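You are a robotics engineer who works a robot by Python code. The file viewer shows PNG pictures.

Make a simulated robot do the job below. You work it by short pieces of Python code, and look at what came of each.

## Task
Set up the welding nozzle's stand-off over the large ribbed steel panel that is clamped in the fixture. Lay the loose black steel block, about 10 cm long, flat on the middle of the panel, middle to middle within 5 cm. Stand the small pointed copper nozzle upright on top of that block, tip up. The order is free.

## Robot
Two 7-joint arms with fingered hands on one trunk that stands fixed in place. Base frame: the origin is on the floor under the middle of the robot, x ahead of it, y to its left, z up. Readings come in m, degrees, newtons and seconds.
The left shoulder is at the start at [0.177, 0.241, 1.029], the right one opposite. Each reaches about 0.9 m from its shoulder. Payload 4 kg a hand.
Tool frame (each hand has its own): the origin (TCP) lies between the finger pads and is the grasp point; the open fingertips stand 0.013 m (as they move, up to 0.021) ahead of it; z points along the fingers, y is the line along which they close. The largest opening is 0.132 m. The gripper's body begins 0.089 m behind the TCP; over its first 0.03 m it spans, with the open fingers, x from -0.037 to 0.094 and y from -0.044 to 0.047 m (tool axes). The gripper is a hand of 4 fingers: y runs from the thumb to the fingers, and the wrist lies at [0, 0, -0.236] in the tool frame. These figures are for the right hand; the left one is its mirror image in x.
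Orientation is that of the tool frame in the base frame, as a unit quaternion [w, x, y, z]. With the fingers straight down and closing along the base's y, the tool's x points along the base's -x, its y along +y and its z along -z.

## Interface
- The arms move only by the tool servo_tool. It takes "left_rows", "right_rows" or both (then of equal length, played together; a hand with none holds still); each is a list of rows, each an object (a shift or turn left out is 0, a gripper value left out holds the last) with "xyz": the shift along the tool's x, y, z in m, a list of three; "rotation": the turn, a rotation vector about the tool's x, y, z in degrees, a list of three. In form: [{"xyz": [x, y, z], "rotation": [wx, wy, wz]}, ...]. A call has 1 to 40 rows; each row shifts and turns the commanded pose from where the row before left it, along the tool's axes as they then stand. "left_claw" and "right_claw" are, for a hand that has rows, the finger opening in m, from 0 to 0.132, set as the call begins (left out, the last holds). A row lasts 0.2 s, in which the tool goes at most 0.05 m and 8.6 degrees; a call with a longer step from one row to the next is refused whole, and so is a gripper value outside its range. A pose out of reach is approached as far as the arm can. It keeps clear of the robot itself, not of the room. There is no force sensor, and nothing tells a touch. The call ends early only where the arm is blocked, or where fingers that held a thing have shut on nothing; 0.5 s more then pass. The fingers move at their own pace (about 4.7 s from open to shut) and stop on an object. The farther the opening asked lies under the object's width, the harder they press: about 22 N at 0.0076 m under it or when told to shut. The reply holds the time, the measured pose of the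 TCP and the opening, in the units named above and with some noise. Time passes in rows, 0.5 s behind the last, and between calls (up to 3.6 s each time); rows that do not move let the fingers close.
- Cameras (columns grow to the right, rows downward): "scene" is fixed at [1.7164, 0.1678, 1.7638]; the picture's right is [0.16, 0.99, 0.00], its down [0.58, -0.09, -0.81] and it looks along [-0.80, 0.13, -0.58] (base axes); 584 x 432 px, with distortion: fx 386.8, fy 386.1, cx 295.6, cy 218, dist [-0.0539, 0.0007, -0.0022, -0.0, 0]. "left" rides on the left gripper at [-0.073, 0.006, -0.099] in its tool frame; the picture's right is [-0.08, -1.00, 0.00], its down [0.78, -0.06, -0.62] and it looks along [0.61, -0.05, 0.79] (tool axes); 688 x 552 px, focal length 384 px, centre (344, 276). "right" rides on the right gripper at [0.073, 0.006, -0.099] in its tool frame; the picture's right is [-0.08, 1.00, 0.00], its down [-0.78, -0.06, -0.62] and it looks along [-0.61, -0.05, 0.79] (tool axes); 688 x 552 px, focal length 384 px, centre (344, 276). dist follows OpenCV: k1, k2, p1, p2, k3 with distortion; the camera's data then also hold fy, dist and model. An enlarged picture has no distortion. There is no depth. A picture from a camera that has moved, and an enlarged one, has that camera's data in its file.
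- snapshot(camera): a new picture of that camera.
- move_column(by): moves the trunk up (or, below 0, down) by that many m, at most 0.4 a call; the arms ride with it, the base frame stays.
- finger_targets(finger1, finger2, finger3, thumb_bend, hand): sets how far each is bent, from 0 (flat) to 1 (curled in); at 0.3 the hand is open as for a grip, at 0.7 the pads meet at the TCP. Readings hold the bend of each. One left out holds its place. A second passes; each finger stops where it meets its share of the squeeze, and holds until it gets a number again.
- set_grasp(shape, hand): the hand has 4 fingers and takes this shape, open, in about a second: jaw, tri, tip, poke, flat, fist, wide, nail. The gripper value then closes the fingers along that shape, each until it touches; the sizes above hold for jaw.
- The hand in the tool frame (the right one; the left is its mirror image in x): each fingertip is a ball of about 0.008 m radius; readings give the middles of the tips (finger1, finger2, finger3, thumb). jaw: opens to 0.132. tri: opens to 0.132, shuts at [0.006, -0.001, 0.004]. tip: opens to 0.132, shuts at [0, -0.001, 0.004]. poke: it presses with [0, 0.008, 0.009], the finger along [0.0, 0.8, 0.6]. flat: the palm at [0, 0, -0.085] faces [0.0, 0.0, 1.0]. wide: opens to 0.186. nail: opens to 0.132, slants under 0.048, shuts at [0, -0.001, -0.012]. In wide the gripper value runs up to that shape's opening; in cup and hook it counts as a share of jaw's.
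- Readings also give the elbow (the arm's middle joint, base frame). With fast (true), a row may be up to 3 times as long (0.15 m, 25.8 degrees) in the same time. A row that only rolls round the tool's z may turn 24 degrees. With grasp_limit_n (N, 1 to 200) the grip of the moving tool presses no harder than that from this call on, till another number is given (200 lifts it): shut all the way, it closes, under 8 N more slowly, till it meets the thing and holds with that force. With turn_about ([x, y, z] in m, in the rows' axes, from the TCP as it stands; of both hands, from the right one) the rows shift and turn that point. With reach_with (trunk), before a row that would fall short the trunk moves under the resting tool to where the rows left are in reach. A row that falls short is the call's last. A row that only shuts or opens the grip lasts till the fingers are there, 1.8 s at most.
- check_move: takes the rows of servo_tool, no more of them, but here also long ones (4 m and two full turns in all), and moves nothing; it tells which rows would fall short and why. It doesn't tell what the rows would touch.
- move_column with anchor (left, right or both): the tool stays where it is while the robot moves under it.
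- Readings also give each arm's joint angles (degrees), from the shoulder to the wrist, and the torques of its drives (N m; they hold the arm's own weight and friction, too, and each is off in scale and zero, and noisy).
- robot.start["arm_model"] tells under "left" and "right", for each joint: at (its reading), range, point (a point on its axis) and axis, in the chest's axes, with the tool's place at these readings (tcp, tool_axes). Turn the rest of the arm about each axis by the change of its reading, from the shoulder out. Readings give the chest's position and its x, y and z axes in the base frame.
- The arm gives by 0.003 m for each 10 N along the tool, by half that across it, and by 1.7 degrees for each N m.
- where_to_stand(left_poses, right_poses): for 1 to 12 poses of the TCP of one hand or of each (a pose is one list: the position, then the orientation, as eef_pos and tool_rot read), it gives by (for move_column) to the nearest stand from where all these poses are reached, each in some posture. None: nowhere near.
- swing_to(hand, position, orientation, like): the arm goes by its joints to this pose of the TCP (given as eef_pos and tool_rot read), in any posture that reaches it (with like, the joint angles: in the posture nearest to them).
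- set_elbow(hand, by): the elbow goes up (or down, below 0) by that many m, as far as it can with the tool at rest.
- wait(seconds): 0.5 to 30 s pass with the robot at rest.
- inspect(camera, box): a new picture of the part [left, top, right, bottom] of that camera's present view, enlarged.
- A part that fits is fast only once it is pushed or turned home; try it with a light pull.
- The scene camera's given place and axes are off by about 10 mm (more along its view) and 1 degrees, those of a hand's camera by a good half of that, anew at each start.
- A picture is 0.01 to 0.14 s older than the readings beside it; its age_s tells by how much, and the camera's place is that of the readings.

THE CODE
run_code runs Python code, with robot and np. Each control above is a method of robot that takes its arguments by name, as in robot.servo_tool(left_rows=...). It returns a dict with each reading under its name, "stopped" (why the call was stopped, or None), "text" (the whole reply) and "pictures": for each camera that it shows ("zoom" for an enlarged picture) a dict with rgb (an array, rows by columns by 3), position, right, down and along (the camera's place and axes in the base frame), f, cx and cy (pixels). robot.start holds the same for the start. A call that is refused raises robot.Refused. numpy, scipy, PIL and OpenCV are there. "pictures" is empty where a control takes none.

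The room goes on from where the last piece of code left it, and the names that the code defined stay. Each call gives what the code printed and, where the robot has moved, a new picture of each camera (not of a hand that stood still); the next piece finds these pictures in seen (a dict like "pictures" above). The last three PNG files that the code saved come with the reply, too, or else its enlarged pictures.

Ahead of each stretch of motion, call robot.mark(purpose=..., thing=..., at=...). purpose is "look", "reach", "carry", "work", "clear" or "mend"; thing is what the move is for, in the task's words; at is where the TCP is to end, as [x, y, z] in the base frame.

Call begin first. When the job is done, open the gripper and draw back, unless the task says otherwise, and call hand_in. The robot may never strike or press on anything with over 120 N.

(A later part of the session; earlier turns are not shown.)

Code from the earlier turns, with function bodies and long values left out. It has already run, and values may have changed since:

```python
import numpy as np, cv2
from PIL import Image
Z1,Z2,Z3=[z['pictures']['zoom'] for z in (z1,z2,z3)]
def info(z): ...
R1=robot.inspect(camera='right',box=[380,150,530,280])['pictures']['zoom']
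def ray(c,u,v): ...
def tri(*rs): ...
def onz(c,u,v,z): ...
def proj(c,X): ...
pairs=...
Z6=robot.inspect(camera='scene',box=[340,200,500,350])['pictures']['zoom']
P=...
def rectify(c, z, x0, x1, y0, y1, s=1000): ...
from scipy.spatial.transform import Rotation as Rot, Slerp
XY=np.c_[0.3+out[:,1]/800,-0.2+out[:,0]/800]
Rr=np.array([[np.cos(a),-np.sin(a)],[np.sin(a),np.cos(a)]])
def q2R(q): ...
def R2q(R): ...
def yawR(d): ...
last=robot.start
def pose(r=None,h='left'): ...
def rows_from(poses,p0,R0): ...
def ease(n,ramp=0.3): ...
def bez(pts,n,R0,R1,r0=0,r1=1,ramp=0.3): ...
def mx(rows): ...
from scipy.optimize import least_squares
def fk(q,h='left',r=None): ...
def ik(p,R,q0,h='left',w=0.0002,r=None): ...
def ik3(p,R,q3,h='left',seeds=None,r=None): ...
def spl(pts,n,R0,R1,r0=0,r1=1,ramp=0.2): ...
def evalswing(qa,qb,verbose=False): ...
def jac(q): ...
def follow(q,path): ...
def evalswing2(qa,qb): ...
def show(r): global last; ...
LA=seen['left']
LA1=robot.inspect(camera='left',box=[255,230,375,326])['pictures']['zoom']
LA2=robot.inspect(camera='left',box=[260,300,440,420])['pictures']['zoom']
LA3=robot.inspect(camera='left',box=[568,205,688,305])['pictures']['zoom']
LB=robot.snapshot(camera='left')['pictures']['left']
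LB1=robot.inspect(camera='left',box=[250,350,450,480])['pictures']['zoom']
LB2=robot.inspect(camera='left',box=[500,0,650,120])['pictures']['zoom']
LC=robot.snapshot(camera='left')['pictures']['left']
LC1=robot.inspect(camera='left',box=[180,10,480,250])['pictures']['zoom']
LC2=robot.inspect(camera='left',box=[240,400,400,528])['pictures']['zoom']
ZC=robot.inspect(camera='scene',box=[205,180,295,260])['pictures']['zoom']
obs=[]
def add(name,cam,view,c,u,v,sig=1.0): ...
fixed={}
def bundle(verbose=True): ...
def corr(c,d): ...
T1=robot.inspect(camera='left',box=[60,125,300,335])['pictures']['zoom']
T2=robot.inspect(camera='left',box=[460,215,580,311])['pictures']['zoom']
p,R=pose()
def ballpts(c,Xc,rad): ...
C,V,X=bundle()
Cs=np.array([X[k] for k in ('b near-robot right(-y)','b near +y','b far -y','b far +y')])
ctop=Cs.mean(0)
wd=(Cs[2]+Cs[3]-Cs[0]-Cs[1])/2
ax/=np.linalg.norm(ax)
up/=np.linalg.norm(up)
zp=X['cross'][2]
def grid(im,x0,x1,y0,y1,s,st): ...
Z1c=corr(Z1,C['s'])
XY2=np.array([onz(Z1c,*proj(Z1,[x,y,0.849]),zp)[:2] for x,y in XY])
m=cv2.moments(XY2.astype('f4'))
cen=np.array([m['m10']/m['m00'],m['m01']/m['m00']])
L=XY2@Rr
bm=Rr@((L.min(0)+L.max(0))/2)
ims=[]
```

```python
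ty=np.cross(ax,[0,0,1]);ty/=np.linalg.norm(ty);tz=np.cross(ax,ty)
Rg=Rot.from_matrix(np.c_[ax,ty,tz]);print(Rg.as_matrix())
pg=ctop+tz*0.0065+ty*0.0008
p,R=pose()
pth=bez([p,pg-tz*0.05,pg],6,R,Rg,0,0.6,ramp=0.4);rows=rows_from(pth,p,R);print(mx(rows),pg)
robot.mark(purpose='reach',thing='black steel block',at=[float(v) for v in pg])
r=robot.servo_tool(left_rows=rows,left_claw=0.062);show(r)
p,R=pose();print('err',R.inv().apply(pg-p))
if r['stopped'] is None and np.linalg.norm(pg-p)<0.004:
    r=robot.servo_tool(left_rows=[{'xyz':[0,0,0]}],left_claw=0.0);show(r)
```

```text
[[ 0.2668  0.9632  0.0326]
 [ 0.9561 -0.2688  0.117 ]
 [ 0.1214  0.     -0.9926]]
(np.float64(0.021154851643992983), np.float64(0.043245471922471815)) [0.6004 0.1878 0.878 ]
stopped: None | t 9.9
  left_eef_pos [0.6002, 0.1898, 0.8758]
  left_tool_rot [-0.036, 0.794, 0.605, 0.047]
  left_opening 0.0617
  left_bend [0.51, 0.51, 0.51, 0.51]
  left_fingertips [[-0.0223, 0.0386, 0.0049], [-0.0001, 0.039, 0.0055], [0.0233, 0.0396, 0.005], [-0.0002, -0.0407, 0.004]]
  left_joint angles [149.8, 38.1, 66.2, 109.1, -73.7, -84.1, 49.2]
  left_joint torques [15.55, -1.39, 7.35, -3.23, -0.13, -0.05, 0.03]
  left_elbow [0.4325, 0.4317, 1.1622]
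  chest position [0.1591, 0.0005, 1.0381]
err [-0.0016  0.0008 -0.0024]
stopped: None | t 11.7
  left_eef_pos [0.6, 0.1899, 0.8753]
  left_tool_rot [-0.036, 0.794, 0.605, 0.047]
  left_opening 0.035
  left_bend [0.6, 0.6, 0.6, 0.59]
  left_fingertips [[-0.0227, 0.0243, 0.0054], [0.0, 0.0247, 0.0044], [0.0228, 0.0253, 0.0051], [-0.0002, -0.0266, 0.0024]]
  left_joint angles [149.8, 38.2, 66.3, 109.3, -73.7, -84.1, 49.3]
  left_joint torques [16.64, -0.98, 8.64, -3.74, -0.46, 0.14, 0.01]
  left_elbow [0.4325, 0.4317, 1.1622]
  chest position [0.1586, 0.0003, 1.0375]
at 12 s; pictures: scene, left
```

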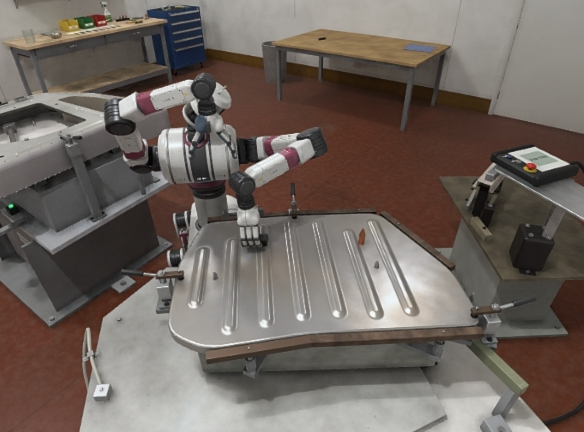

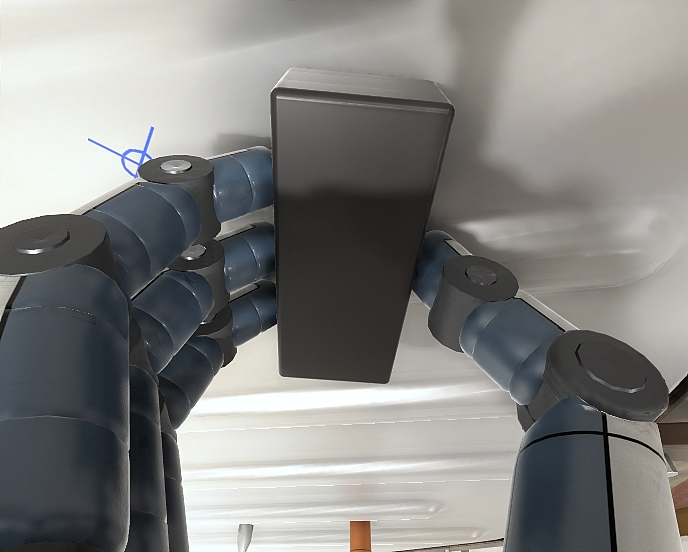

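```python
LD=robot.snapshot(camera='left')['pictures']['left'];pD,RD=pose()
tgt=np.array([0.756,0.372]);Rp=yawR(177.0)
p,R=pose()
hov=np.r_[tgt,0.889]
pth=bez([p,p+[0,0,0.085],hov+[0,0,0.07],hov],16,R,Rp,0.08,0.92,ramp=0.25);rows=rows_from(pth,p,R);print(mx(rows))
print(np.array([a for a,b in pth]))
c=robot.check_move(left_rows=rows)['text'];print(c)
if c.startswith('every row') and mx(rows)[1]<8.6:
    robot.mark(purpose='carry',thing='black steel block',at=[0.756,0.372,0.869])
    r=robot.servo_tool(left_rows=rows);show(r)
    LE=robot.snapshot(camera='left')['pictures']['left']
    ZE=robot.inspect(camera='scene',box=[265,220,365,295])['pictures']['zoom']
```

```text
(np.float64(0.022139863288590526), np.float64(7.0618524200499255))
[[0.6001 0.1901 0.8796]
 [0.6021 0.1923 0.8915]
 [0.6087 0.2001 0.9067]
 [0.62   0.2133 0.9197]
 [0.6332 0.2286 0.9287]
 [0.647  0.2448 0.9347]
 [0.6612 0.2614 0.9384]
 [0.6756 0.2781 0.9402]
 [0.69   0.2949 0.9401]
 [0.7043 0.3117 0.9383]
 [0.7185 0.3282 0.9344]
 [0.7323 0.3443 0.928 ]
 [0.7447 0.3589 0.9179]
 [0.753  0.3686 0.9048]
 [0.7558 0.3718 0.8933]
 [0.756  0.372  0.889 ]]
every row is in reach
left fingertips at the last pose, as now bent (base frame): [[0.733, 0.347, 0.885], [0.756, 0.346, 0.885], [0.779, 0.345, 0.885], [0.759, 0.398, 0.888]]
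stopped: None | t 15.9
  left_eef_pos [0.7578, 0.3716, 0.8908]
  left_tool_rot [0.001, 1.0, -0.023, -0.001]
  left_opening 0.0345
  left_bend [0.59, 0.59, 0.59, 0.6]
  left_fingertips [[-0.0227, 0.0243, 0.0054], [0.0, 0.0247, 0.0044], [0.0228, 0.0253, 0.0051], [-0.0002, -0.0266, 0.0024]]
  left_joint angles [137.9, 40.1, 72.4, 59.7, -75.2, -92.1, -75.0]
  left_joint torques [23.63, -1.95, 8.81, -3.42, 0.0, -0.14, 0.07]
  left_elbow [0.447, 0.4421, 1.1068]
  chest position [0.1589, 0.0005, 1.038]
at 16 s; pictures: scene, left, 083_zoom.png
```

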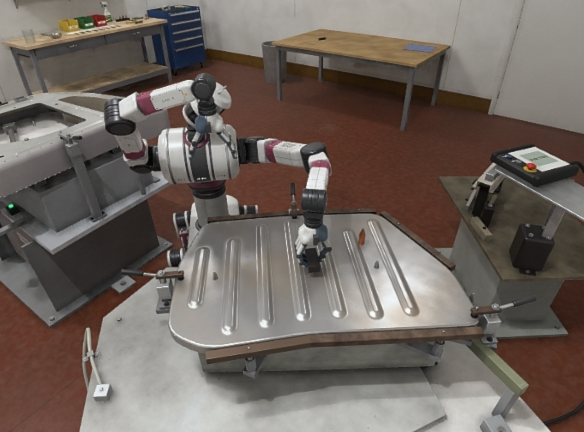

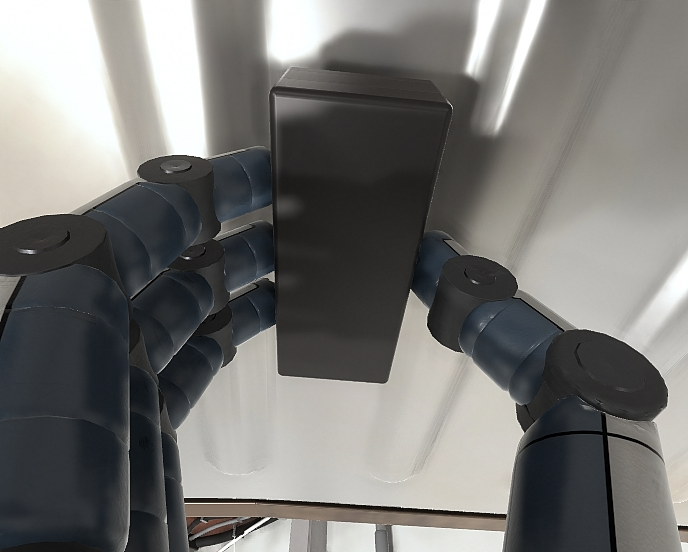

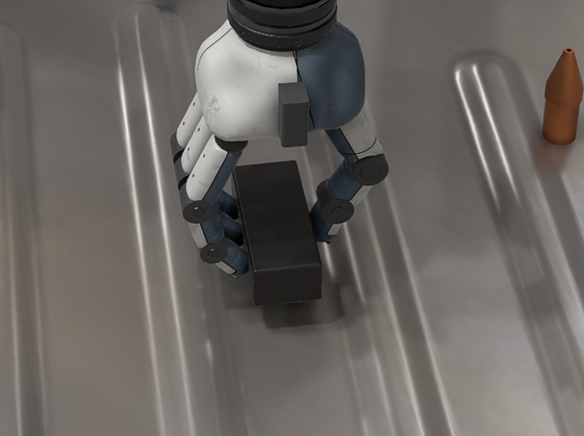

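```python
p,R=pose()
LEc=corr(LE,C['l']);ZEc=corr(ZE,C['s'])
dims=np.array([0.094,0.0384,0.0268])/2
# block frame: x along +X, y +Y, z up
ob=[(LEc,(-1,-1,1),(272,88)),(LEc,(-1,1,1),(451,103)),(LEc,(1,-1,1),(278,375)),(LEc,(1,1,1),(387,383)),(LEc,(-1,-1,-1),(290,67)),(LEc,(-1,1,-1),(431,80)),
    (ZEc,(1,-1,1),(253,269)),(ZEc,(1,1,1),(320,263)),(ZEc,(1,-1,-1),(254,305)),(ZEc,(1,1,-1),(321,299)),(ZEc,(-1,1,1),(295,161))]
def fitblock(ob,x0):
    f=lambda x:np.concatenate([proj(c,x[:3]+Rot.from_rotvec(x[3:]).apply(dims*s))-uv for c,s,uv in ob])
    s=least_squares(f,x0,x_scale=1e-3);print(s.x[:3],np.degrees(s.x[3:]),s.fun.round(1));return s.x
xb=fitblock(ob,np.r_[p,0,0,-0.05]);fitblock(ob[:6],xb)
ims=[]
for c in (Z1c,LEc):
    im=grid(rectify(c,0.8505,0.65,1.02,0.27,0.49,2200),0.65,1.02,0.27,0.49,2200,0.05)
    k=np.array([xb[:3]+Rot.from_rotvec(xb[3:]).apply(dims*s) for s in ((-1,-1,-1),(-1,1,-1),(1,1,-1),(1,-1,-1),(4.5,-1,-1),(4.5,1,-1),(1,1,-1),(1,-1,-1))])
    cv2.polylines(im,[np.c_[(k[:,1]-.27)*2200,(k[:,0]-.65)*2200].astype(np.int32)],True,(255,0,0),1);ims.append(im)
Image.fromarray(np.hstack(ims)).save('rect3.png')
```

```text
[0.7565 0.3725 0.8856] [ 1.2652 -1.381  -3.2649] [-0.6 -2.3  0.3  0.6 -0.2  0.8 -1.9  0.5 -1.4 -0.5 -0.2  0.9  1.7  1.2
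  2.   0.8  1.3  0.6  0.8  0.2  2.4 -0.5]
[0.7567 0.3728 0.8852] [ 1.5518 -1.2412 -2.9536] [-0.3 -1.3  0.2  0.7  1.5  0.1 -0.6 -0.2 -0.7  0.1  0.2  0.8]
at 16 s; pictures: rect3.png
```

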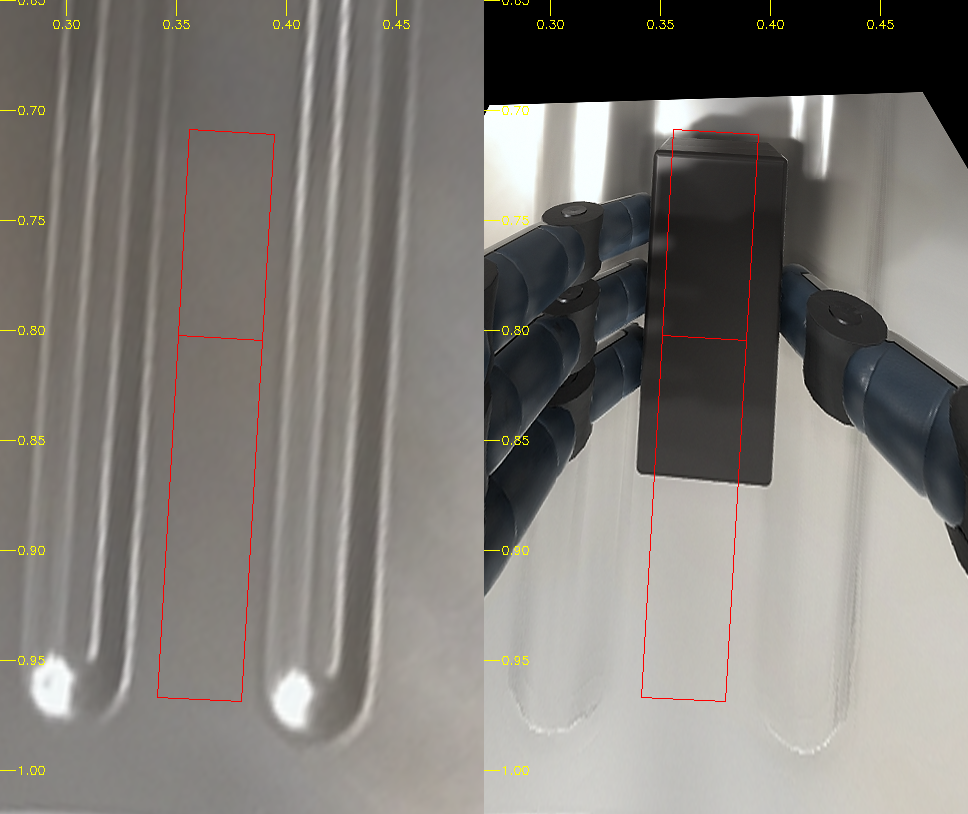

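```python
p,R=pose()
Rl=Rot.from_rotvec(np.radians([-0.6,0.6,0]))*R
pth=bez([p,p+[0,-0.0008,-0.0218]],4,R,Rl,ramp=0.5);rows=rows_from(pth,p,R);print(mx(rows))
r=robot.servo_tool(left_rows=rows);show(r)
LF=robot.snapshot(camera='left')['pictures']['left']
ZF=robot.inspect(camera='scene',box=[285,240,345,285])['pictures']['zoom']
```

```text
(np.float64(0.007712651943398059), np.float64(0.30000000000000027))
stopped: None | t 17.0
  left_eef_pos [0.7576, 0.3701, 0.8696]
  left_tool_rot [0.005, 1.0, -0.029, -0.006]
  left_opening 0.0346
  left_bend [0.6, 0.6, 0.59, 0.6]
  left_fingertips [[-0.0227, 0.0243, 0.0054], [0.0, 0.0247, 0.0044], [0.0228, 0.0253, 0.0051], [-0.0002, -0.0266, 0.0024]]
  left_joint angles [136.1, 40.0, 71.7, 59.6, -74.7, -90.3, -75.7]
  left_joint torques [21.55, -2.62, 8.32, -3.83, -0.04, -0.09, -0.05]
  left_elbow [0.449, 0.4423, 1.0986]
  chest position [0.1601, -0.0013, 1.0388]
at 17 s; pictures: scene, left, 087_zoom.png
```

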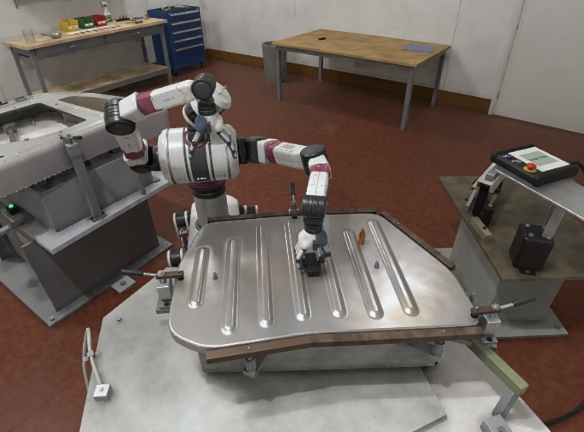

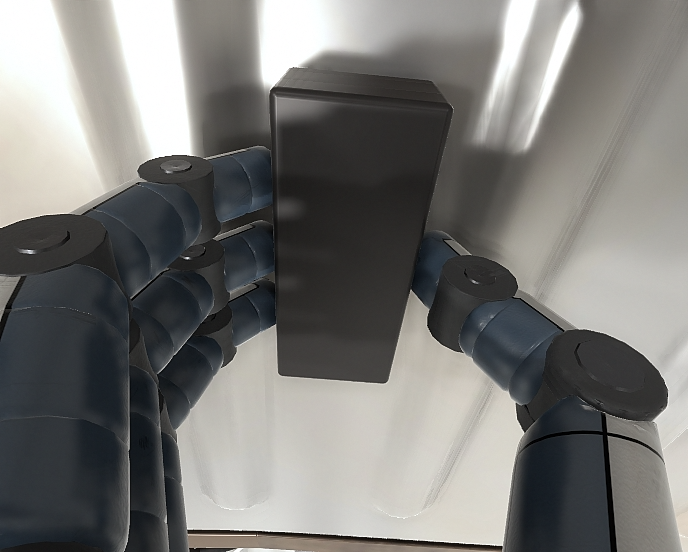

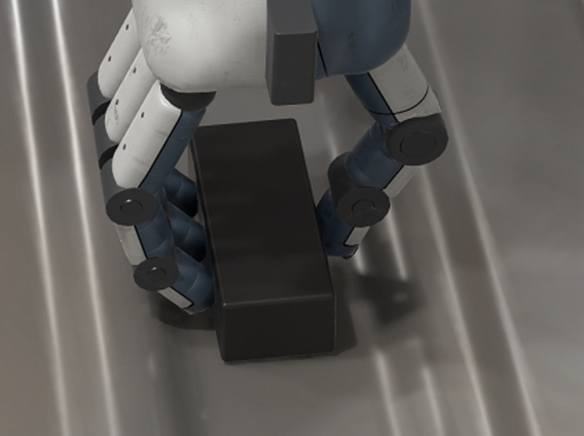

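```python
p,R=pose()
robot.mark(purpose='clear',thing='black steel block',at=[float(p[0]),float(p[1]),0.92])
r=robot.servo_tool(left_rows=[{'xyz':[0,0,0.001]},{'xyz':[0,0,0]}],left_claw=0.056);show(r)
p,R=pose()
nz=X['ntip'].copy()
hovn=np.array([nz[0],nz[1],0.956]);Rn=yawR(177)
pth=bez([p,p+[0,0,0.07],p+[0,0,0.11],hovn+[0.02,-0.04,0.02],hovn],13,R,Rn,ramp=0.25);rows=rows_from(pth,p,R);print(mx(rows));print(np.array([a for a,b in pth]))
c=robot.check_move(left_rows=rows)['text'];print(c)
if c.startswith('every row') and r['left_opening']>0.05:
    robot.mark(purpose='reach',thing='copper nozzle',at=[float(nz[0]),float(nz[1]),0.891])
    r=robot.servo_tool(left_rows=rows);show(r)
    LG=robot.snapshot(camera='left')['pictures']['left']
    ZG=robot.inspect(camera='scene',box=[285,240,345,285])['pictures']['zoom']
```

```text
stopped: None | t 18.4
  left_eef_pos [0.7564, 0.3705, 0.8687]
  left_tool_rot [0.004, 1.0, -0.029, -0.006]
  left_opening 0.0547
  left_bend [0.53, 0.53, 0.53, 0.53]
  left_fingertips [[-0.0234, 0.0366, 0.0049], [-0.0006, 0.0356, 0.0052], [0.0229, 0.0365, 0.0048], [-0.0001, -0.037, 0.0045]]
  left_joint angles [136.1, 40.1, 71.6, 59.9, -74.8, -90.1, -75.6]
  left_joint torques [18.81, -1.97, 7.02, -2.1, 0.1, -0.05, 0.03]
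  left_elbow [0.449, 0.4423, 1.0986]
  chest position [0.1598, -0.0015, 1.0388]
(np.float64(0.027332637184083134), np.float64(0.08305421848813063))
[[0.7564 0.3705 0.8752]
 [0.7562 0.371  0.8934]
 [0.7541 0.3755 0.9183]
 [0.7475 0.3894 0.9406]
 [0.7376 0.4106 0.9544]
 [0.7265 0.4343 0.9622]
 [0.715  0.4588 0.9664]
 [0.7033 0.4834 0.9681]
 [0.6917 0.5082 0.968 ]
 [0.68   0.5328 0.9662]
 [0.669  0.5556 0.9626]
 [0.6614 0.5714 0.9583]
 [0.6586 0.5769 0.956 ]]
every row is in reach
left fingertips at the last pose, as now bent (base frame): [[0.634, 0.541, 0.95], [0.657, 0.54, 0.95], [0.68, 0.539, 0.95], [0.66, 0.613, 0.951]]
stopped: None | t 22.1
  left_eef_pos [0.6572, 0.5763, 0.9548]
  left_tool_rot [0.002, 1.0, -0.024, -0.002]
  left_opening 0.0556
  left_bend [0.53, 0.53, 0.53, 0.53]
  left_fingertips [[-0.0234, 0.0366, 0.0049], [-0.0006, 0.0356, 0.0052], [0.0229, 0.0365, 0.0048], [-0.0001, -0.037, 0.0045]]
  left_joint angles [149.9, 59.7, 68.8, 57.1, -80.2, -102.5, -97.1]
  left_joint torques [13.28, -7.07, 6.92, -2.13, 0.03, 0.0, -0.02]
  left_elbow [0.355, 0.5207, 1.1193]
  chest position [0.16, -0.0015, 1.0385]
at 22 s; pictures: scene, left, 093_zoom.png
```

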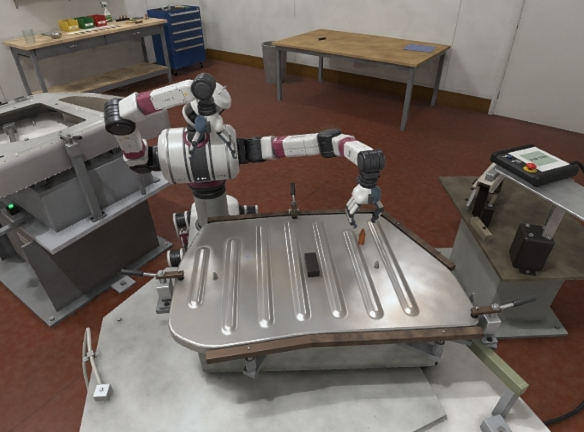

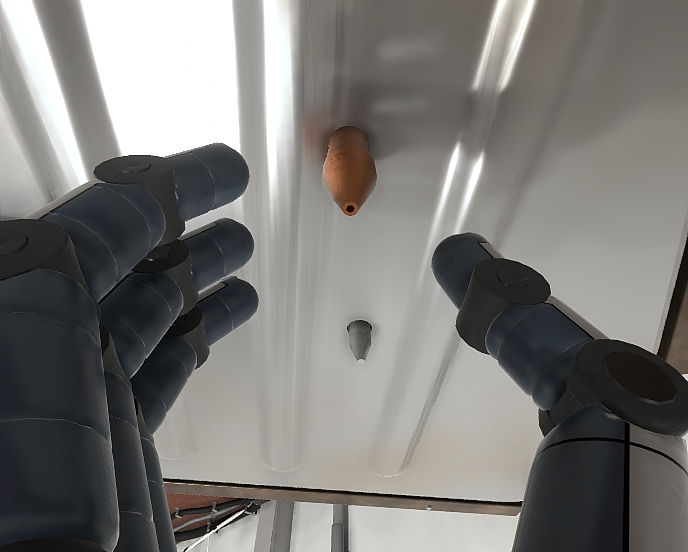

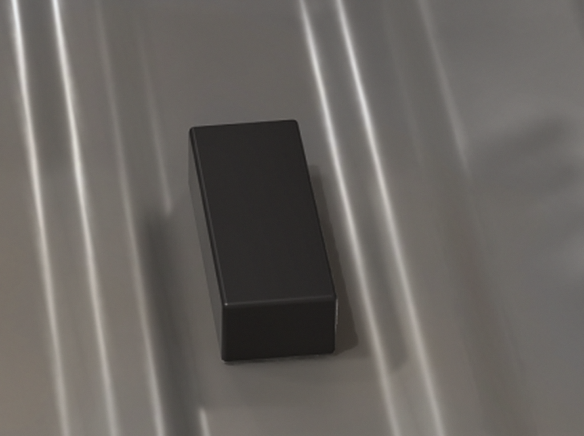

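```python
LG1=robot.inspect(camera='left',box=[285,118,415,222])['pictures']['zoom'];info(LG1)
LG2=robot.inspect(camera='left',box=[300,295,420,391])['pictures']['zoom'];info(LG2)
ZH=robot.inspect(camera='scene',box=[325,190,405,255])['pictures']['zoom']
```

```text
{'position': array([0.5861, 0.5722, 1.054 ]), 'right': array([-0.0274,  0.9996, -0.0038]), 'down': array([0.7887, 0.0239, 0.6143]), 'along': array([ 0.6141,  0.0139, -0.7891]), 'f': 2030.0, 'cx': 312.2, 'cy': 837.0, 'age_s': 0.032} (552, 688, 3)
{'position': array([0.5861, 0.5722, 1.054 ]), 'right': array([-0.0274,  0.9996, -0.0038]), 'down': array([0.7887, 0.0239, 0.6143]), 'along': array([ 0.6141,  0.0139, -0.7891]), 'f': 2199.2, 'cx': 252.3, 'cy': -108.1, 'age_s': 0.032} (552, 688, 3)
at 22 s; pictures: 095_zoom.png, 096_zoom.png, 097_zoom.png
```

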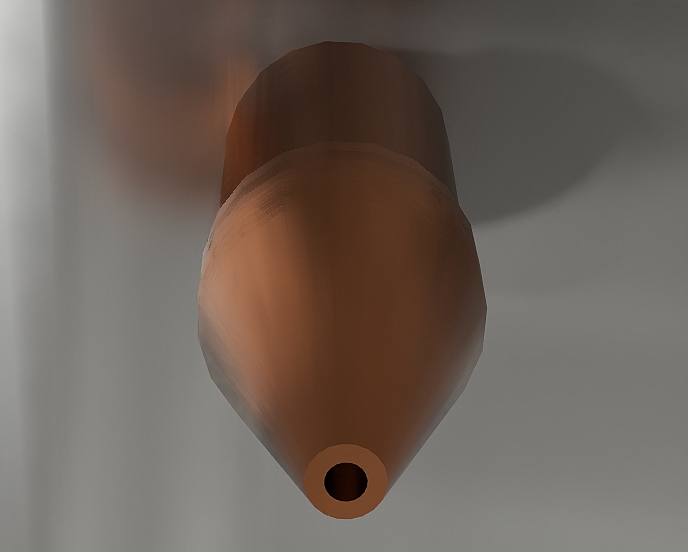

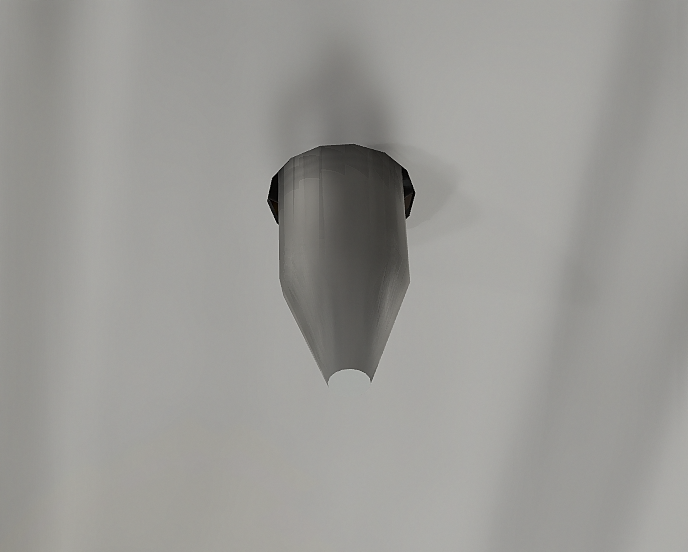

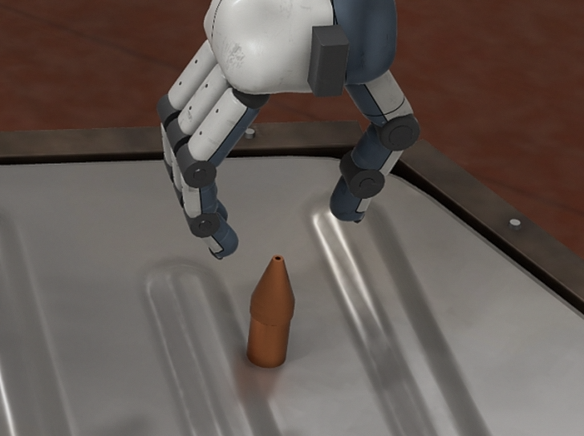

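```python
add('ntip','l','G',LG1,346,482,1.5);add('pin2','l','G',LG2,349.5,384,1.5)
C,V,X=bundle()
nz=X['ntip'].copy();UP=np.array([0,0,1.])
def onaxis(c,d,u,v):
    b,e=tri(ray(corr(c,d),u,v),(nz,UP));return b[2].round(4),e[0].round(4)
dC=C['l']+V['C'];dB=C['l']+V['B']
def ring(c,d,a,b):
    z=onaxis(c,d,(a[0]+b[0])/2,(a[1]+b[1])/2)[0];cc=corr(c,d);return z,np.linalg.norm(onz(cc,*a,z)-onz(cc,*b,z)).round(4)
print('band top',ring(LC2,dC,(484,293),(571,293)),ring(LB1,dB,(441,258),(518,256)))
print('band bottom',ring(LC2,dC,(484,260),(569,260)),ring(LB1,dB,(440,231),(514,229)))
print('base',ring(LB1,dB,(436,150),(501,149)),ring(LG1,C['l']+V['G'],(226,143),(448,147)),ring(LA1,C['l']+V['A'],(277,168),(401,180)))
ZGc=corr(ZG,C['s'])
ob=[(ZGc,(1,-1,1),(222,305)),(ZGc,(1,1,1),(335,297)),(ZGc,(1,-1,-1),(222,361)),(ZGc,(1,1,-1),(335,353)),(ZGc,(-1,1,1),(297,120)),(ZGc,(-1,-1,1),(190,127))]
LFc=corr(LF,C['l'])
ob2=[(LFc,(-1,-1,1),(272,88)),(LFc,(-1,1,1),(451,103)),(LFc,(1,-1,1),(278,375)),(LFc,(1,1,1),(387,383)),(LFc,(-1,-1,-1),(290,67)),(LFc,(-1,1,-1),(431,80))]
xb=fitblock(ob+ob2,xb)
print(np.mean([onz(ZGc,*o[2],0.8775) for o in ob if o[1][2]==1],0))
```

```text
chi2 28.76589101763286 54
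s [-0.0075  0.0021  0.0009  0.0043  0.0004  0.0075] [0.0051 0.0049 0.0033 0.0035 0.0035 0.0037]
r [ 0.0019 -0.0031 -0.0034  0.0043 -0.0027  0.0041] [0.0022 0.0024 0.0019 0.0049 0.0047 0.0046]
l [0.001  0.0016 0.0067 0.004  0.001  0.0012] [0.0006 0.0006 0.001  0.0035 0.0025 0.0023]
b far +y [0.6308 0.2271 0.8898] [0.0006 0.0007 0.001 ]
b far -y [0.6055 0.1372 0.878 ] [0.0007 0.0007 0.0016]
b near +y [0.5937 0.2372 0.8903] [0.0006 0.0007 0.001 ]
b near-robot right(-y) [0.5685 0.1473 0.8794] [0.0007 0.0007 0.0015]
cross [0.6608 0.1588 0.8513] [0.0008 0.0008 0.0016]
hex [0.3987 0.3667 0.8911] [0.0013 0.0008 0.0019]
ntip [0.6595 0.5772 0.9195] [0.0007 0.0006 0.0015]
pin base [0.7539 0.0423 0.8493] [0.0015 0.0012 0.0018]
pin tip [0.7533 0.0423 0.8808] [0.0015 0.0012 0.0017]
pin2 [0.7926 0.5898 0.8819] [0.0009 0.0007 0.0016]
scrA [0.5701 0.7575 0.8557] [0.0014 0.0021 0.0025]
scrB [0.4547 0.6287 0.8592] [0.0048 0.0034 0.0047]
screw far [1.0501 0.1335 0.8547] [0.0023 0.0019 0.0027]
screw near [0.4083 0.1541 0.854 ] [0.0013 0.0012 0.0024]
stud [ 0.7376 -0.0712  0.8895] [0.0017 0.0014 0.0019]
stud2 [0.456  0.3591 0.8891] [0.0014 0.0008 0.0016]
band top (np.float64(0.891), np.float64(0.0238)) (np.float64(0.8914), np.float64(0.0236))
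band bottom (np.float64(0.8823), np.float64(0.0236)) (np.float64(0.882), np.float64(0.0231))
base (np.float64(0.8515), np.float64(0.0215)) (np.float64(0.849), np.float64(0.0219)) (np.float64(0.8508), np.float64(0.0217))
[0.7567 0.3696 0.8646] [ 0.4768 -0.6421 -3.5606] [ 0.5  0.1 -1.1 -1.1  0.3  1.5 -2.6  0.3 -2.6 -0.4 -0.8  0.8  0.6 -0.9
  1.6  0.7  2.4  0.8  0.5 -0.2 -0.7  0.2  0.7  0.5]
[0.7564 0.3699 0.8775]
at 22 s; pictures: none, as the robot has not moved
```

```python
r=robot.set_grasp(shape='tip',hand='left');show(r)
p,R=pose()
pn=np.array([nz[0],nz[1],0.8885])+Rn.apply([0,0.001,0])
pth=bez([p,pn+[0,0,0.04],pn],8,R,R,ramp=0.35);rows=rows_from(pth,p,R);print(mx(rows),pn)
r=robot.servo_tool(left_rows=rows,left_claw=0.042);show(r)
LH=robot.snapshot(camera='left');print(LH['text']);LH=LH['pictures']['left']
ZH=robot.inspect(camera='scene',box=[325,200,405,265])['pictures']['zoom']
```

```text
stopped: None | t 23.0
  left_eef_pos [0.6572, 0.5763, 0.9548]
  left_tool_rot [0.002, 1.0, -0.024, -0.002]
  left_opening 0.1321
  left_bend [0.07, 0.3, 0.06, 0.31]
  left_fingertips [[-0.0228, 0.0967, -0.0072], [0.0001, 0.0733, 0.0062], [0.0231, 0.0966, -0.0083], [-0.0002, -0.0714, 0.0047]]
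  left_joint angles [149.9, 59.7, 68.8, 57.2, -80.2, -102.5, -97.1]
  left_joint torques [14.09, -6.72, 6.74, -1.9, 0.01, -0.01, 0.0]
  left_elbow [0.355, 0.5207, 1.1193]
  chest position [0.16, -0.0015, 1.0385]
(np.float64(0.011028959759021786), np.float64(3.975693351829395e-16)) [0.6595 0.5762 0.8885]
stopped: None | t 25.1
  left_eef_pos [0.6609, 0.5765, 0.8893]
  left_tool_rot [0.002, 1.0, -0.024, 0.003]
  left_opening 0.0422
  left_bend [0.04, 0.6, 0.03, 0.56]
  left_fingertips [[-0.0228, 0.0989, -0.0087], [-0.0004, 0.0256, 0.005], [0.0226, 0.1012, -0.0125], [0.0003, -0.0324, 0.0039]]
  left_joint angles [143.8, 63.0, 68.3, 62.3, -80.3, -94.7, -95.1]
  left_joint torques [13.93, -5.76, 7.31, -2.38, 0.07, 0.0, 0.0]
  left_elbow [0.3451, 0.5347, 1.0939]
  chest position [0.1599, -0.0014, 1.0389]
taken
at 25 s; pictures: scene, left, 101_zoom.png
```

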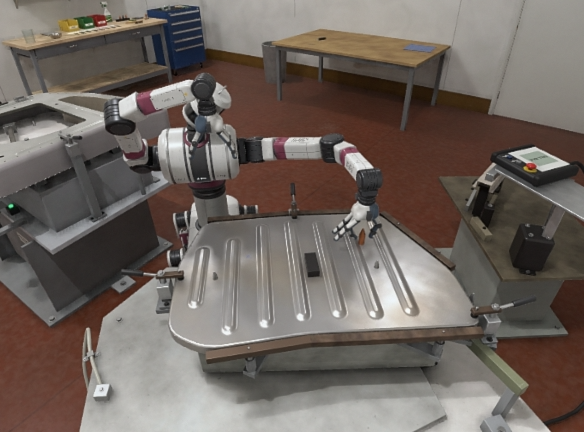

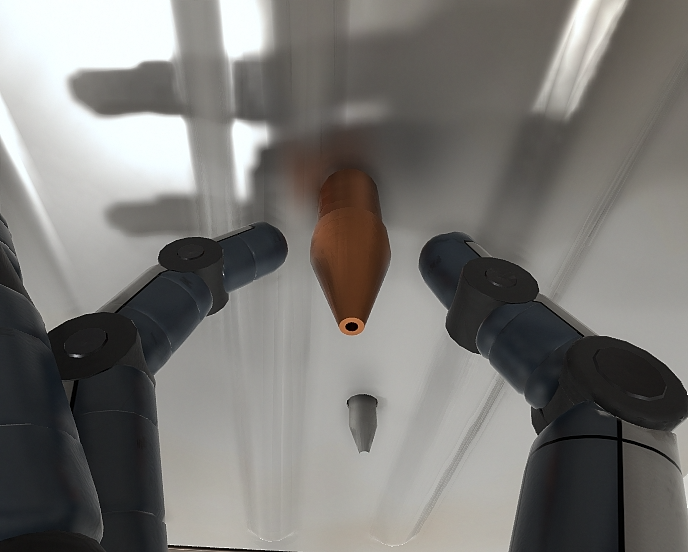

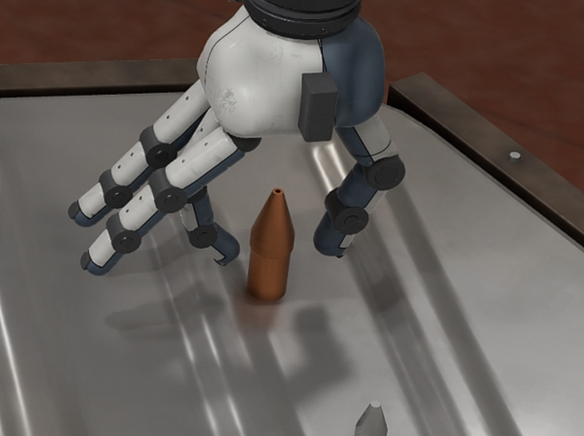

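```python
add('ntip','l','H',LH,351.7,326,0.7);add('pin2','l','H',LH,364,453,1.5)
C,V,X=bundle(False);nz=X['ntip'].copy();print(nz,C['l'],V['H'])
p,R=pose()
b,e=tri(ray(corr(LH,C['l']),351.7,326),(nz,UP));print(b,e)
t=onz(corr(LH,C['l']),351.7,326,nz[2]);print('band in tool',R.inv().apply(np.r_[t[:2],0.885]-p))
LHc=corr(LH,C['l'])
for ft in last['left_fingertips']: print(proj(LHc,p+R.apply(ft)))
print(proj(LHc,np.r_[t[:2],0.885]))
```

```text
[0.6595 0.5777 0.9187] [0.0008 0.0019 0.0067 0.0055 0.0017 0.0019] [-0.0006  0.0003 -0.0001 -0.0005 -0.0002 -0.    ]
[0.6595 0.578  0.9182] [np.float64(0.00031805242090908063), np.float64(0.0003180524209093669)]
band in tool [-0.002  -0.0017  0.0043]
[-75.5676 174.0937]
[260.2382 243.5573]
[ -3.877  325.2724]
[448.6936 259.2559]
[350.3736 245.9664]
at 25 s; pictures: none, as the robot has not moved
```

```python
r=robot.servo_tool(left_rows=[{'xyz':[-0.002,0.0005,0.0003]},{'xyz':[0,0,0]},{'xyz':[0,0,0]},{'xyz':[0,0,0]}],left_claw=0.0,grasp_limit_n=12);show(r)
LI=robot.snapshot(camera='left')['pictures']['left']
LI1=robot.inspect(camera='left',box=[225,150,475,350])['pictures']['zoom']
ZI=robot.inspect(camera='scene',box=[335,215,390,257])['pictures']['zoom']
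```

```text
stopped: None | t 26.4
  left_eef_pos [0.6596, 0.5744, 0.8872]
  left_tool_rot [0.002, 1.0, -0.024, 0.002]
  left_opening 0.0195
  left_bend [0.05, 0.66, 0.03, 0.62]
  left_fingertips [[-0.0232, 0.0977, -0.0072], [0.0003, 0.0151, 0.0045], [0.0236, 0.1002, -0.01], [-0.0002, -0.0222, 0.0042]]
  left_joint angles [143.9, 63.4, 68.2, 63.0, -80.3, -94.7, -94.7]
  left_joint torques [14.21, -5.14, 7.63, -1.72, -0.01, 0.02, 0.03]
  left_elbow [0.3439, 0.5353, 1.0944]
  chest position [0.1598, -0.0014, 1.0389]
at 26 s; pictures: scene, left, 105_zoom.png, 106_zoom.png
```

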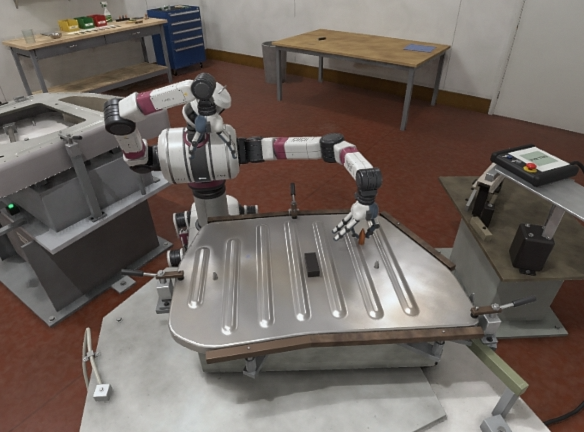

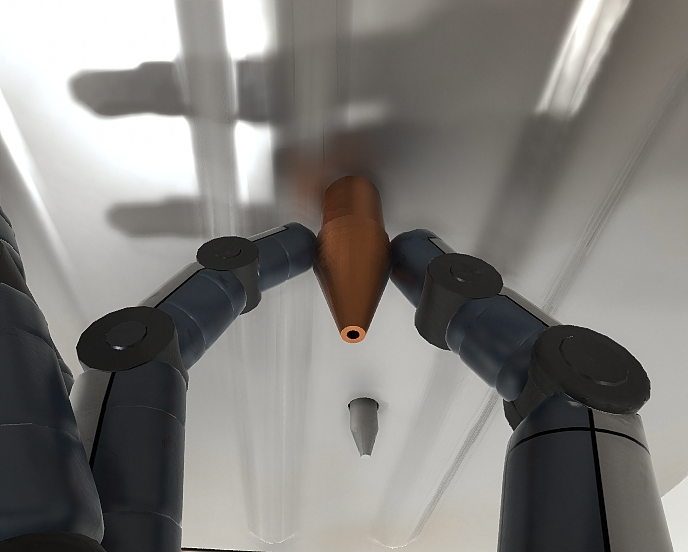

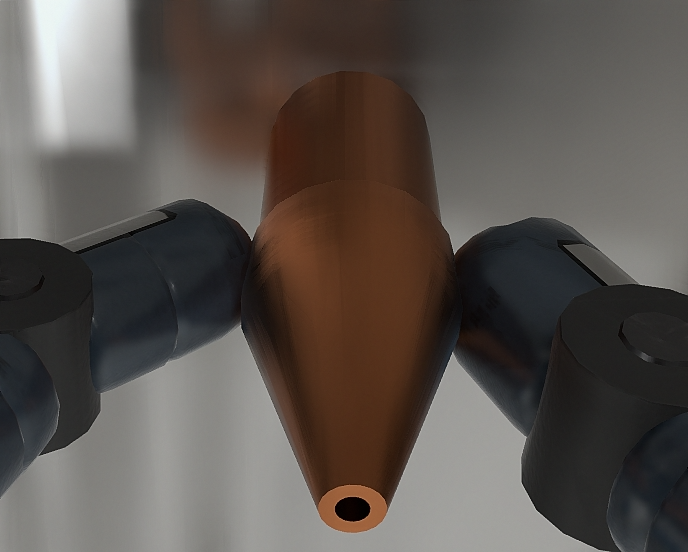

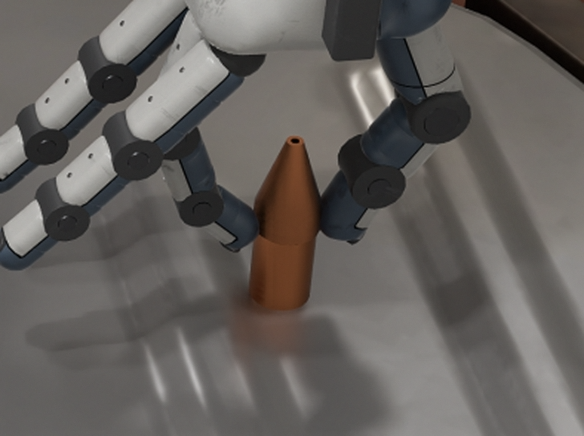

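```python
p,R=pose();pI,RI=p,R
hv=np.array([0.7565,0.3672,0.930])
pth=bez([p,p+[0,0,0.08],hv+[0,0,0.045],hv],14,R,R,ramp=0.3);rows=rows_from(pth,p,R);print(mx(rows));print(np.array([a for a,b in pth]))
c=robot.check_move(left_rows=rows)['text'];print(c)
if c.startswith('every row'):
    robot.mark(purpose='carry',thing='copper nozzle',at=[0.7565,0.3675,0.916])
    r=robot.servo_tool(left_rows=rows);show(r)
    LJ=robot.snapshot(camera='left')['pictures']['left']
    LJ1=robot.inspect(camera='left',box=[225,150,475,350])['pictures']['zoom']
    ZJ=robot.inspect(camera='scene',box=[275,222,355,282])['pictures']['zoom']
```

```text
(np.float64(0.02447667199078835), np.float64(3.975693351829395e-16))
[[0.6597 0.5742 0.8917]
 [0.6612 0.571  0.9042]
 [0.6662 0.5604 0.9199]
 [0.6743 0.5429 0.9335]
 [0.6838 0.5226 0.9431]
 [0.6938 0.5012 0.9498]
 [0.704  0.4794 0.9543]
 [0.7143 0.4574 0.9568]
 [0.7247 0.4352 0.9574]
 [0.735  0.4131 0.9559]
 [0.7449 0.392  0.9516]
 [0.7526 0.3756 0.944 ]
 [0.7562 0.3679 0.9345]
 [0.7565 0.3672 0.93  ]]
every row is in reach
left fingertips at the last pose, as now bent (base frame): [[0.729, 0.272, 0.938], [0.756, 0.353, 0.925], [0.775, 0.267, 0.94], [0.757, 0.39, 0.926]]
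stopped: None | t 29.6
  left_eef_pos [0.7566, 0.3679, 0.9291]
  left_tool_rot [0.002, 1.0, -0.024, 0.002]
  left_opening 0.0195
  left_bend [0.27, 0.66, 0.26, 0.63]
  left_fingertips [[-0.0233, 0.0778, 0.004], [0.0003, 0.0151, 0.0045], [0.0241, 0.0783, 0.0043], [0.0003, -0.0207, 0.0035]]
  left_joint angles [141.0, 38.3, 72.4, 56.6, -73.8, -95.6, -76.2]
  left_joint torques [18.63, -1.9, 6.78, -2.45, 0.04, -0.02, -0.03]
  left_elbow [0.4475, 0.4278, 1.1247]
  chest position [0.1577, -0.0001, 1.0401]
at 30 s; pictures: scene, left, 111_zoom.png, 112_zoom.png
```

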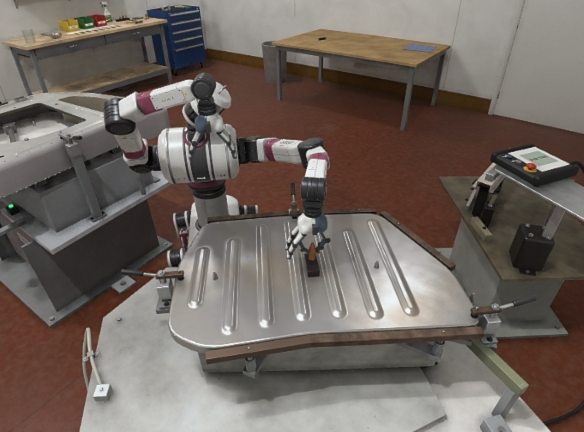

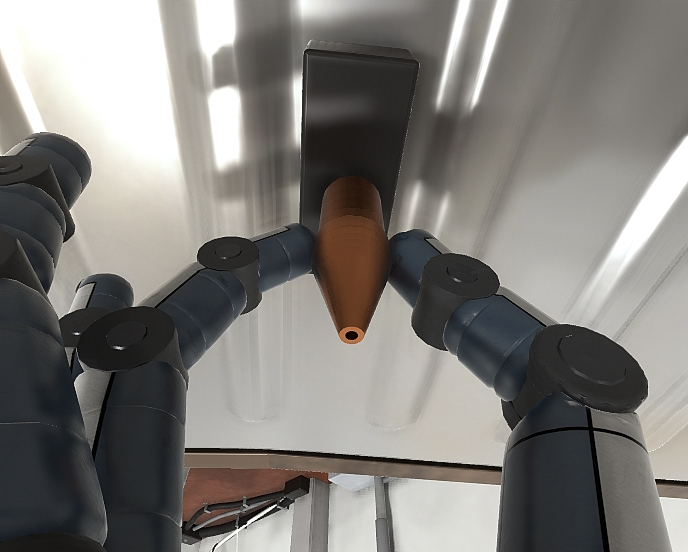

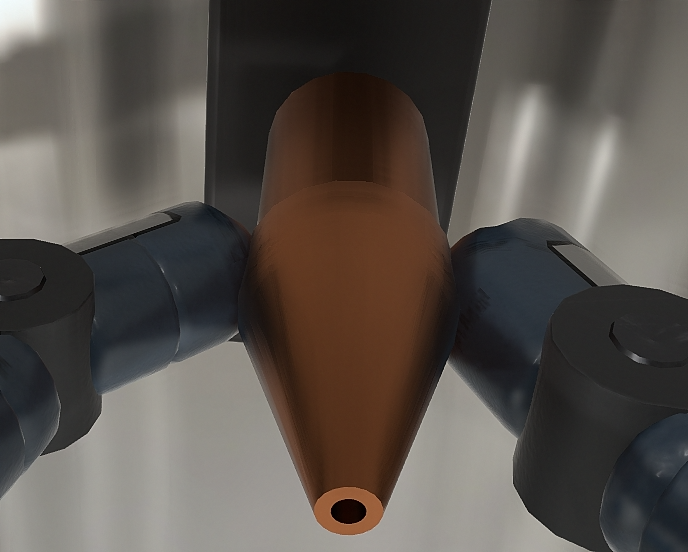

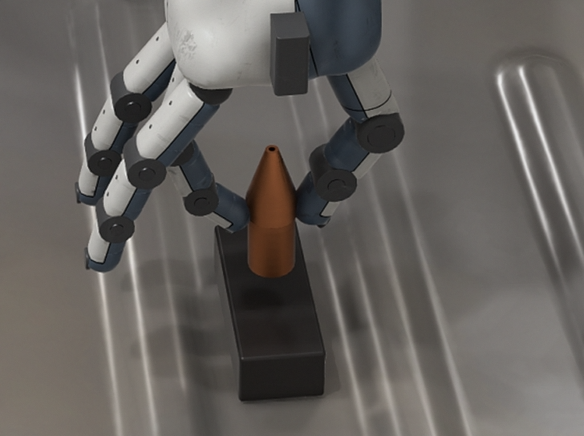

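```python
p,R=pose()
LJc=corr(LJ,C['l']);LJ1c=corr(LJ1,C['l']);ZJc=corr(ZJ,C['s'])
tip,e=tri(ray(LJ1c,348.5,511),ray(ZJc,272,149));print('tip',tip,e)
ft,e=tri(ray(LJ1c,348,138),ray(ZJc,270.5,264));print('foot',ft,e)
ZIc=corr(ZI,C['s']);LI1c=corr(LI1,C['l'])
print('at grasp tip',tri(ray(LI1c,353,509),ray(ZIc,295,141)),'foot',tri(ray(LI1c,351,137),ray(ZIc,279.5,294)))
ob3=[(LJc,(-1,-1,1),(304,49)),(LJc,(-1,1,1),(418,60)),(LJc,(-1,-1,-1),(309,40)),(LJc,(-1,1,-1),(409,49)),(ZJc,(1,-1,1),(240,358)),(ZJc,(1,1,1),(324,352)),(ZJc,(1,-1,-1),(240,400)),(ZJc,(1,1,-1),(324,394)),(ZJc,(-1,-1,1),(216,227))]
fitblock(ob3,xb)
```

```text
tip [0.7571 0.3701 0.9612] [np.float64(9.157767971695588e-05), np.float64(9.157767971689938e-05)]
foot [0.7568 0.3709 0.8917] [np.float64(0.0002718581148145249), np.float64(0.0002718581148144259)]
at grasp tip (array([0.6598, 0.5769, 0.919 ]), [np.float64(0.00011743143220377228), np.float64(0.00011743143220351295)]) foot (array([0.6594, 0.5779, 0.8496]), [np.float64(9.316942090023677e-06), np.float64(9.316942089873594e-06)])
[0.7576 0.37   0.8649] [ 0.39   -0.9817 -3.63  ] [-0.2 -0.7 -0.1  0.3  1.  -0.5 -1.2  0.9  0.7 -0.1  0.3 -0.9  0.6  1.3
 -0.8  0.4 -0.1 -1.1]
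at 30 s; pictures: none, as the robot has not moved
```

```python
p,R=pose()
pth=bez([p,p+[0.0003,-0.0005,-0.0147]],4,R,R,ramp=0.5);rows=rows_from(pth,p,R)
r=robot.servo_tool(left_rows=rows);show(r)
LK1=robot.inspect(camera='left',box=[225,150,475,350])['pictures']['zoom']
ZK=robot.inspect(camera='scene',box=[285,238,345,283])['pictures']['zoom']
```

```text
stopped: None | t 30.7
  left_eef_pos [0.758, 0.3674, 0.9161]
  left_tool_rot [0.002, 1.0, -0.024, 0.002]
  left_opening 0.0195
  left_bend [0.27, 0.66, 0.26, 0.63]
  left_fingertips [[-0.0233, 0.0778, 0.004], [0.0003, 0.0151, 0.0045], [0.0241, 0.0783, 0.0043], [0.0003, -0.0207, 0.0035]]
  left_joint angles [140.0, 38.8, 71.8, 57.9, -73.8, -93.9, -75.6]
  left_joint torques [19.25, -1.94, 6.76, -2.57, 0.01, 0.04, -0.02]
  left_elbow [0.4482, 0.4349, 1.1195]
  chest position [0.1578, -0.0001, 1.04]
at 31 s; pictures: scene, left, 115_zoom.png, 116_zoom.png
```

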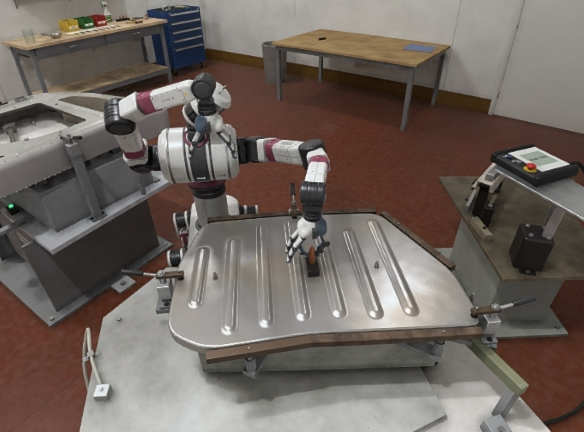

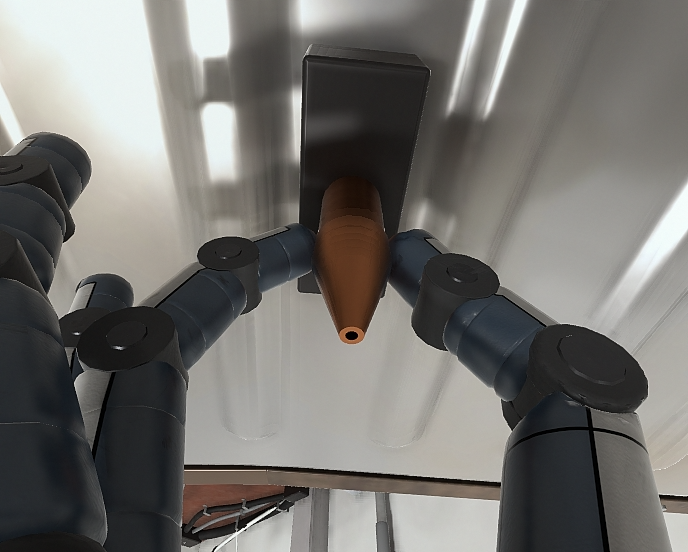

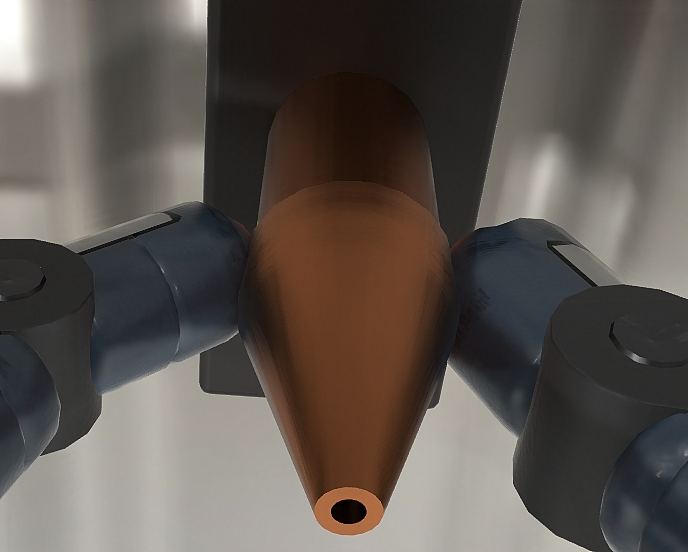

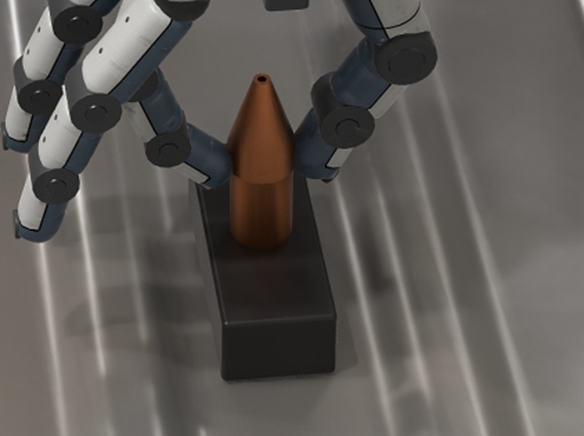

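```python
LK=seen['left'];LKc=corr(LK,C['l']);LK1c=corr(LK1,C['l']);ZKc=corr(ZK,C['s'])
print('tip',tri(ray(LK1c,348.5,511),ray(ZKc,262,78.5)),'foot',tri(ray(LK1c,348,138),ray(ZKc,260.5,232)))
for a,c2,b in (((303,56),ZKc,(190,181)),):
    pass
print(tri(ray(LK1c,200,393),ray(ZKc,221,323)),tri(ray(LK1c,437,409),ray(ZKc,335,315)))
print(tri(ray(LKc,303,55),ray(ZGc,190,127)),tri(ray(LKc,430,67),ray(ZGc,297,120)))
p,R=pose()
end=np.array([0.70,0.375,1.02])
pthU=bez([p,p+[0,0,0.07],p+[0,0,0.10],end],8,R,R,ramp=0.35);print(np.array([a for a,b in pthU]))
print(robot.check_move(left_rows=rows_from(pthU,p,R))['text'])
```

```text
tip (array([0.757 , 0.369 , 0.9462]), [np.float64(0.0001382830317784408), np.float64(0.00013828303177855806)]) foot (array([0.7571, 0.3699, 0.876 ]), [np.float64(3.789461096260517e-05), np.float64(3.789461096260045e-05)])
(array([0.8023, 0.3473, 0.8781]), [np.float64(0.0003469950011764297), np.float64(0.00034699500117658206)]) (array([0.8048, 0.3864, 0.8779]), [np.float64(0.00017921678366891123), np.float64(0.00017921678366896376)])
(array([0.709 , 0.3534, 0.878 ]), [np.float64(7.080647286157246e-06), np.float64(7.0806472860707105e-06)]) (array([0.7112, 0.3922, 0.8774]), [np.float64(0.00021405149994630082), np.float64(0.00021405149994622373)])
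[[0.758  0.3674 0.9225]
 [0.7579 0.3674 0.9397]
 [0.757  0.3675 0.9624]
 [0.7534 0.368  0.9852]
 [0.7425 0.3694 1.0052]
 [0.7231 0.372  1.0162]
 [0.7063 0.3742 1.0194]
 [0.7    0.375  1.02  ]]
every row is in reach
left fingertips at the last pose, as now bent (base frame): [[0.672, 0.298, 1.015], [0.698, 0.36, 1.015], [0.718, 0.296, 1.016], [0.7, 0.396, 1.016]]
at 31 s; pictures: scene
```

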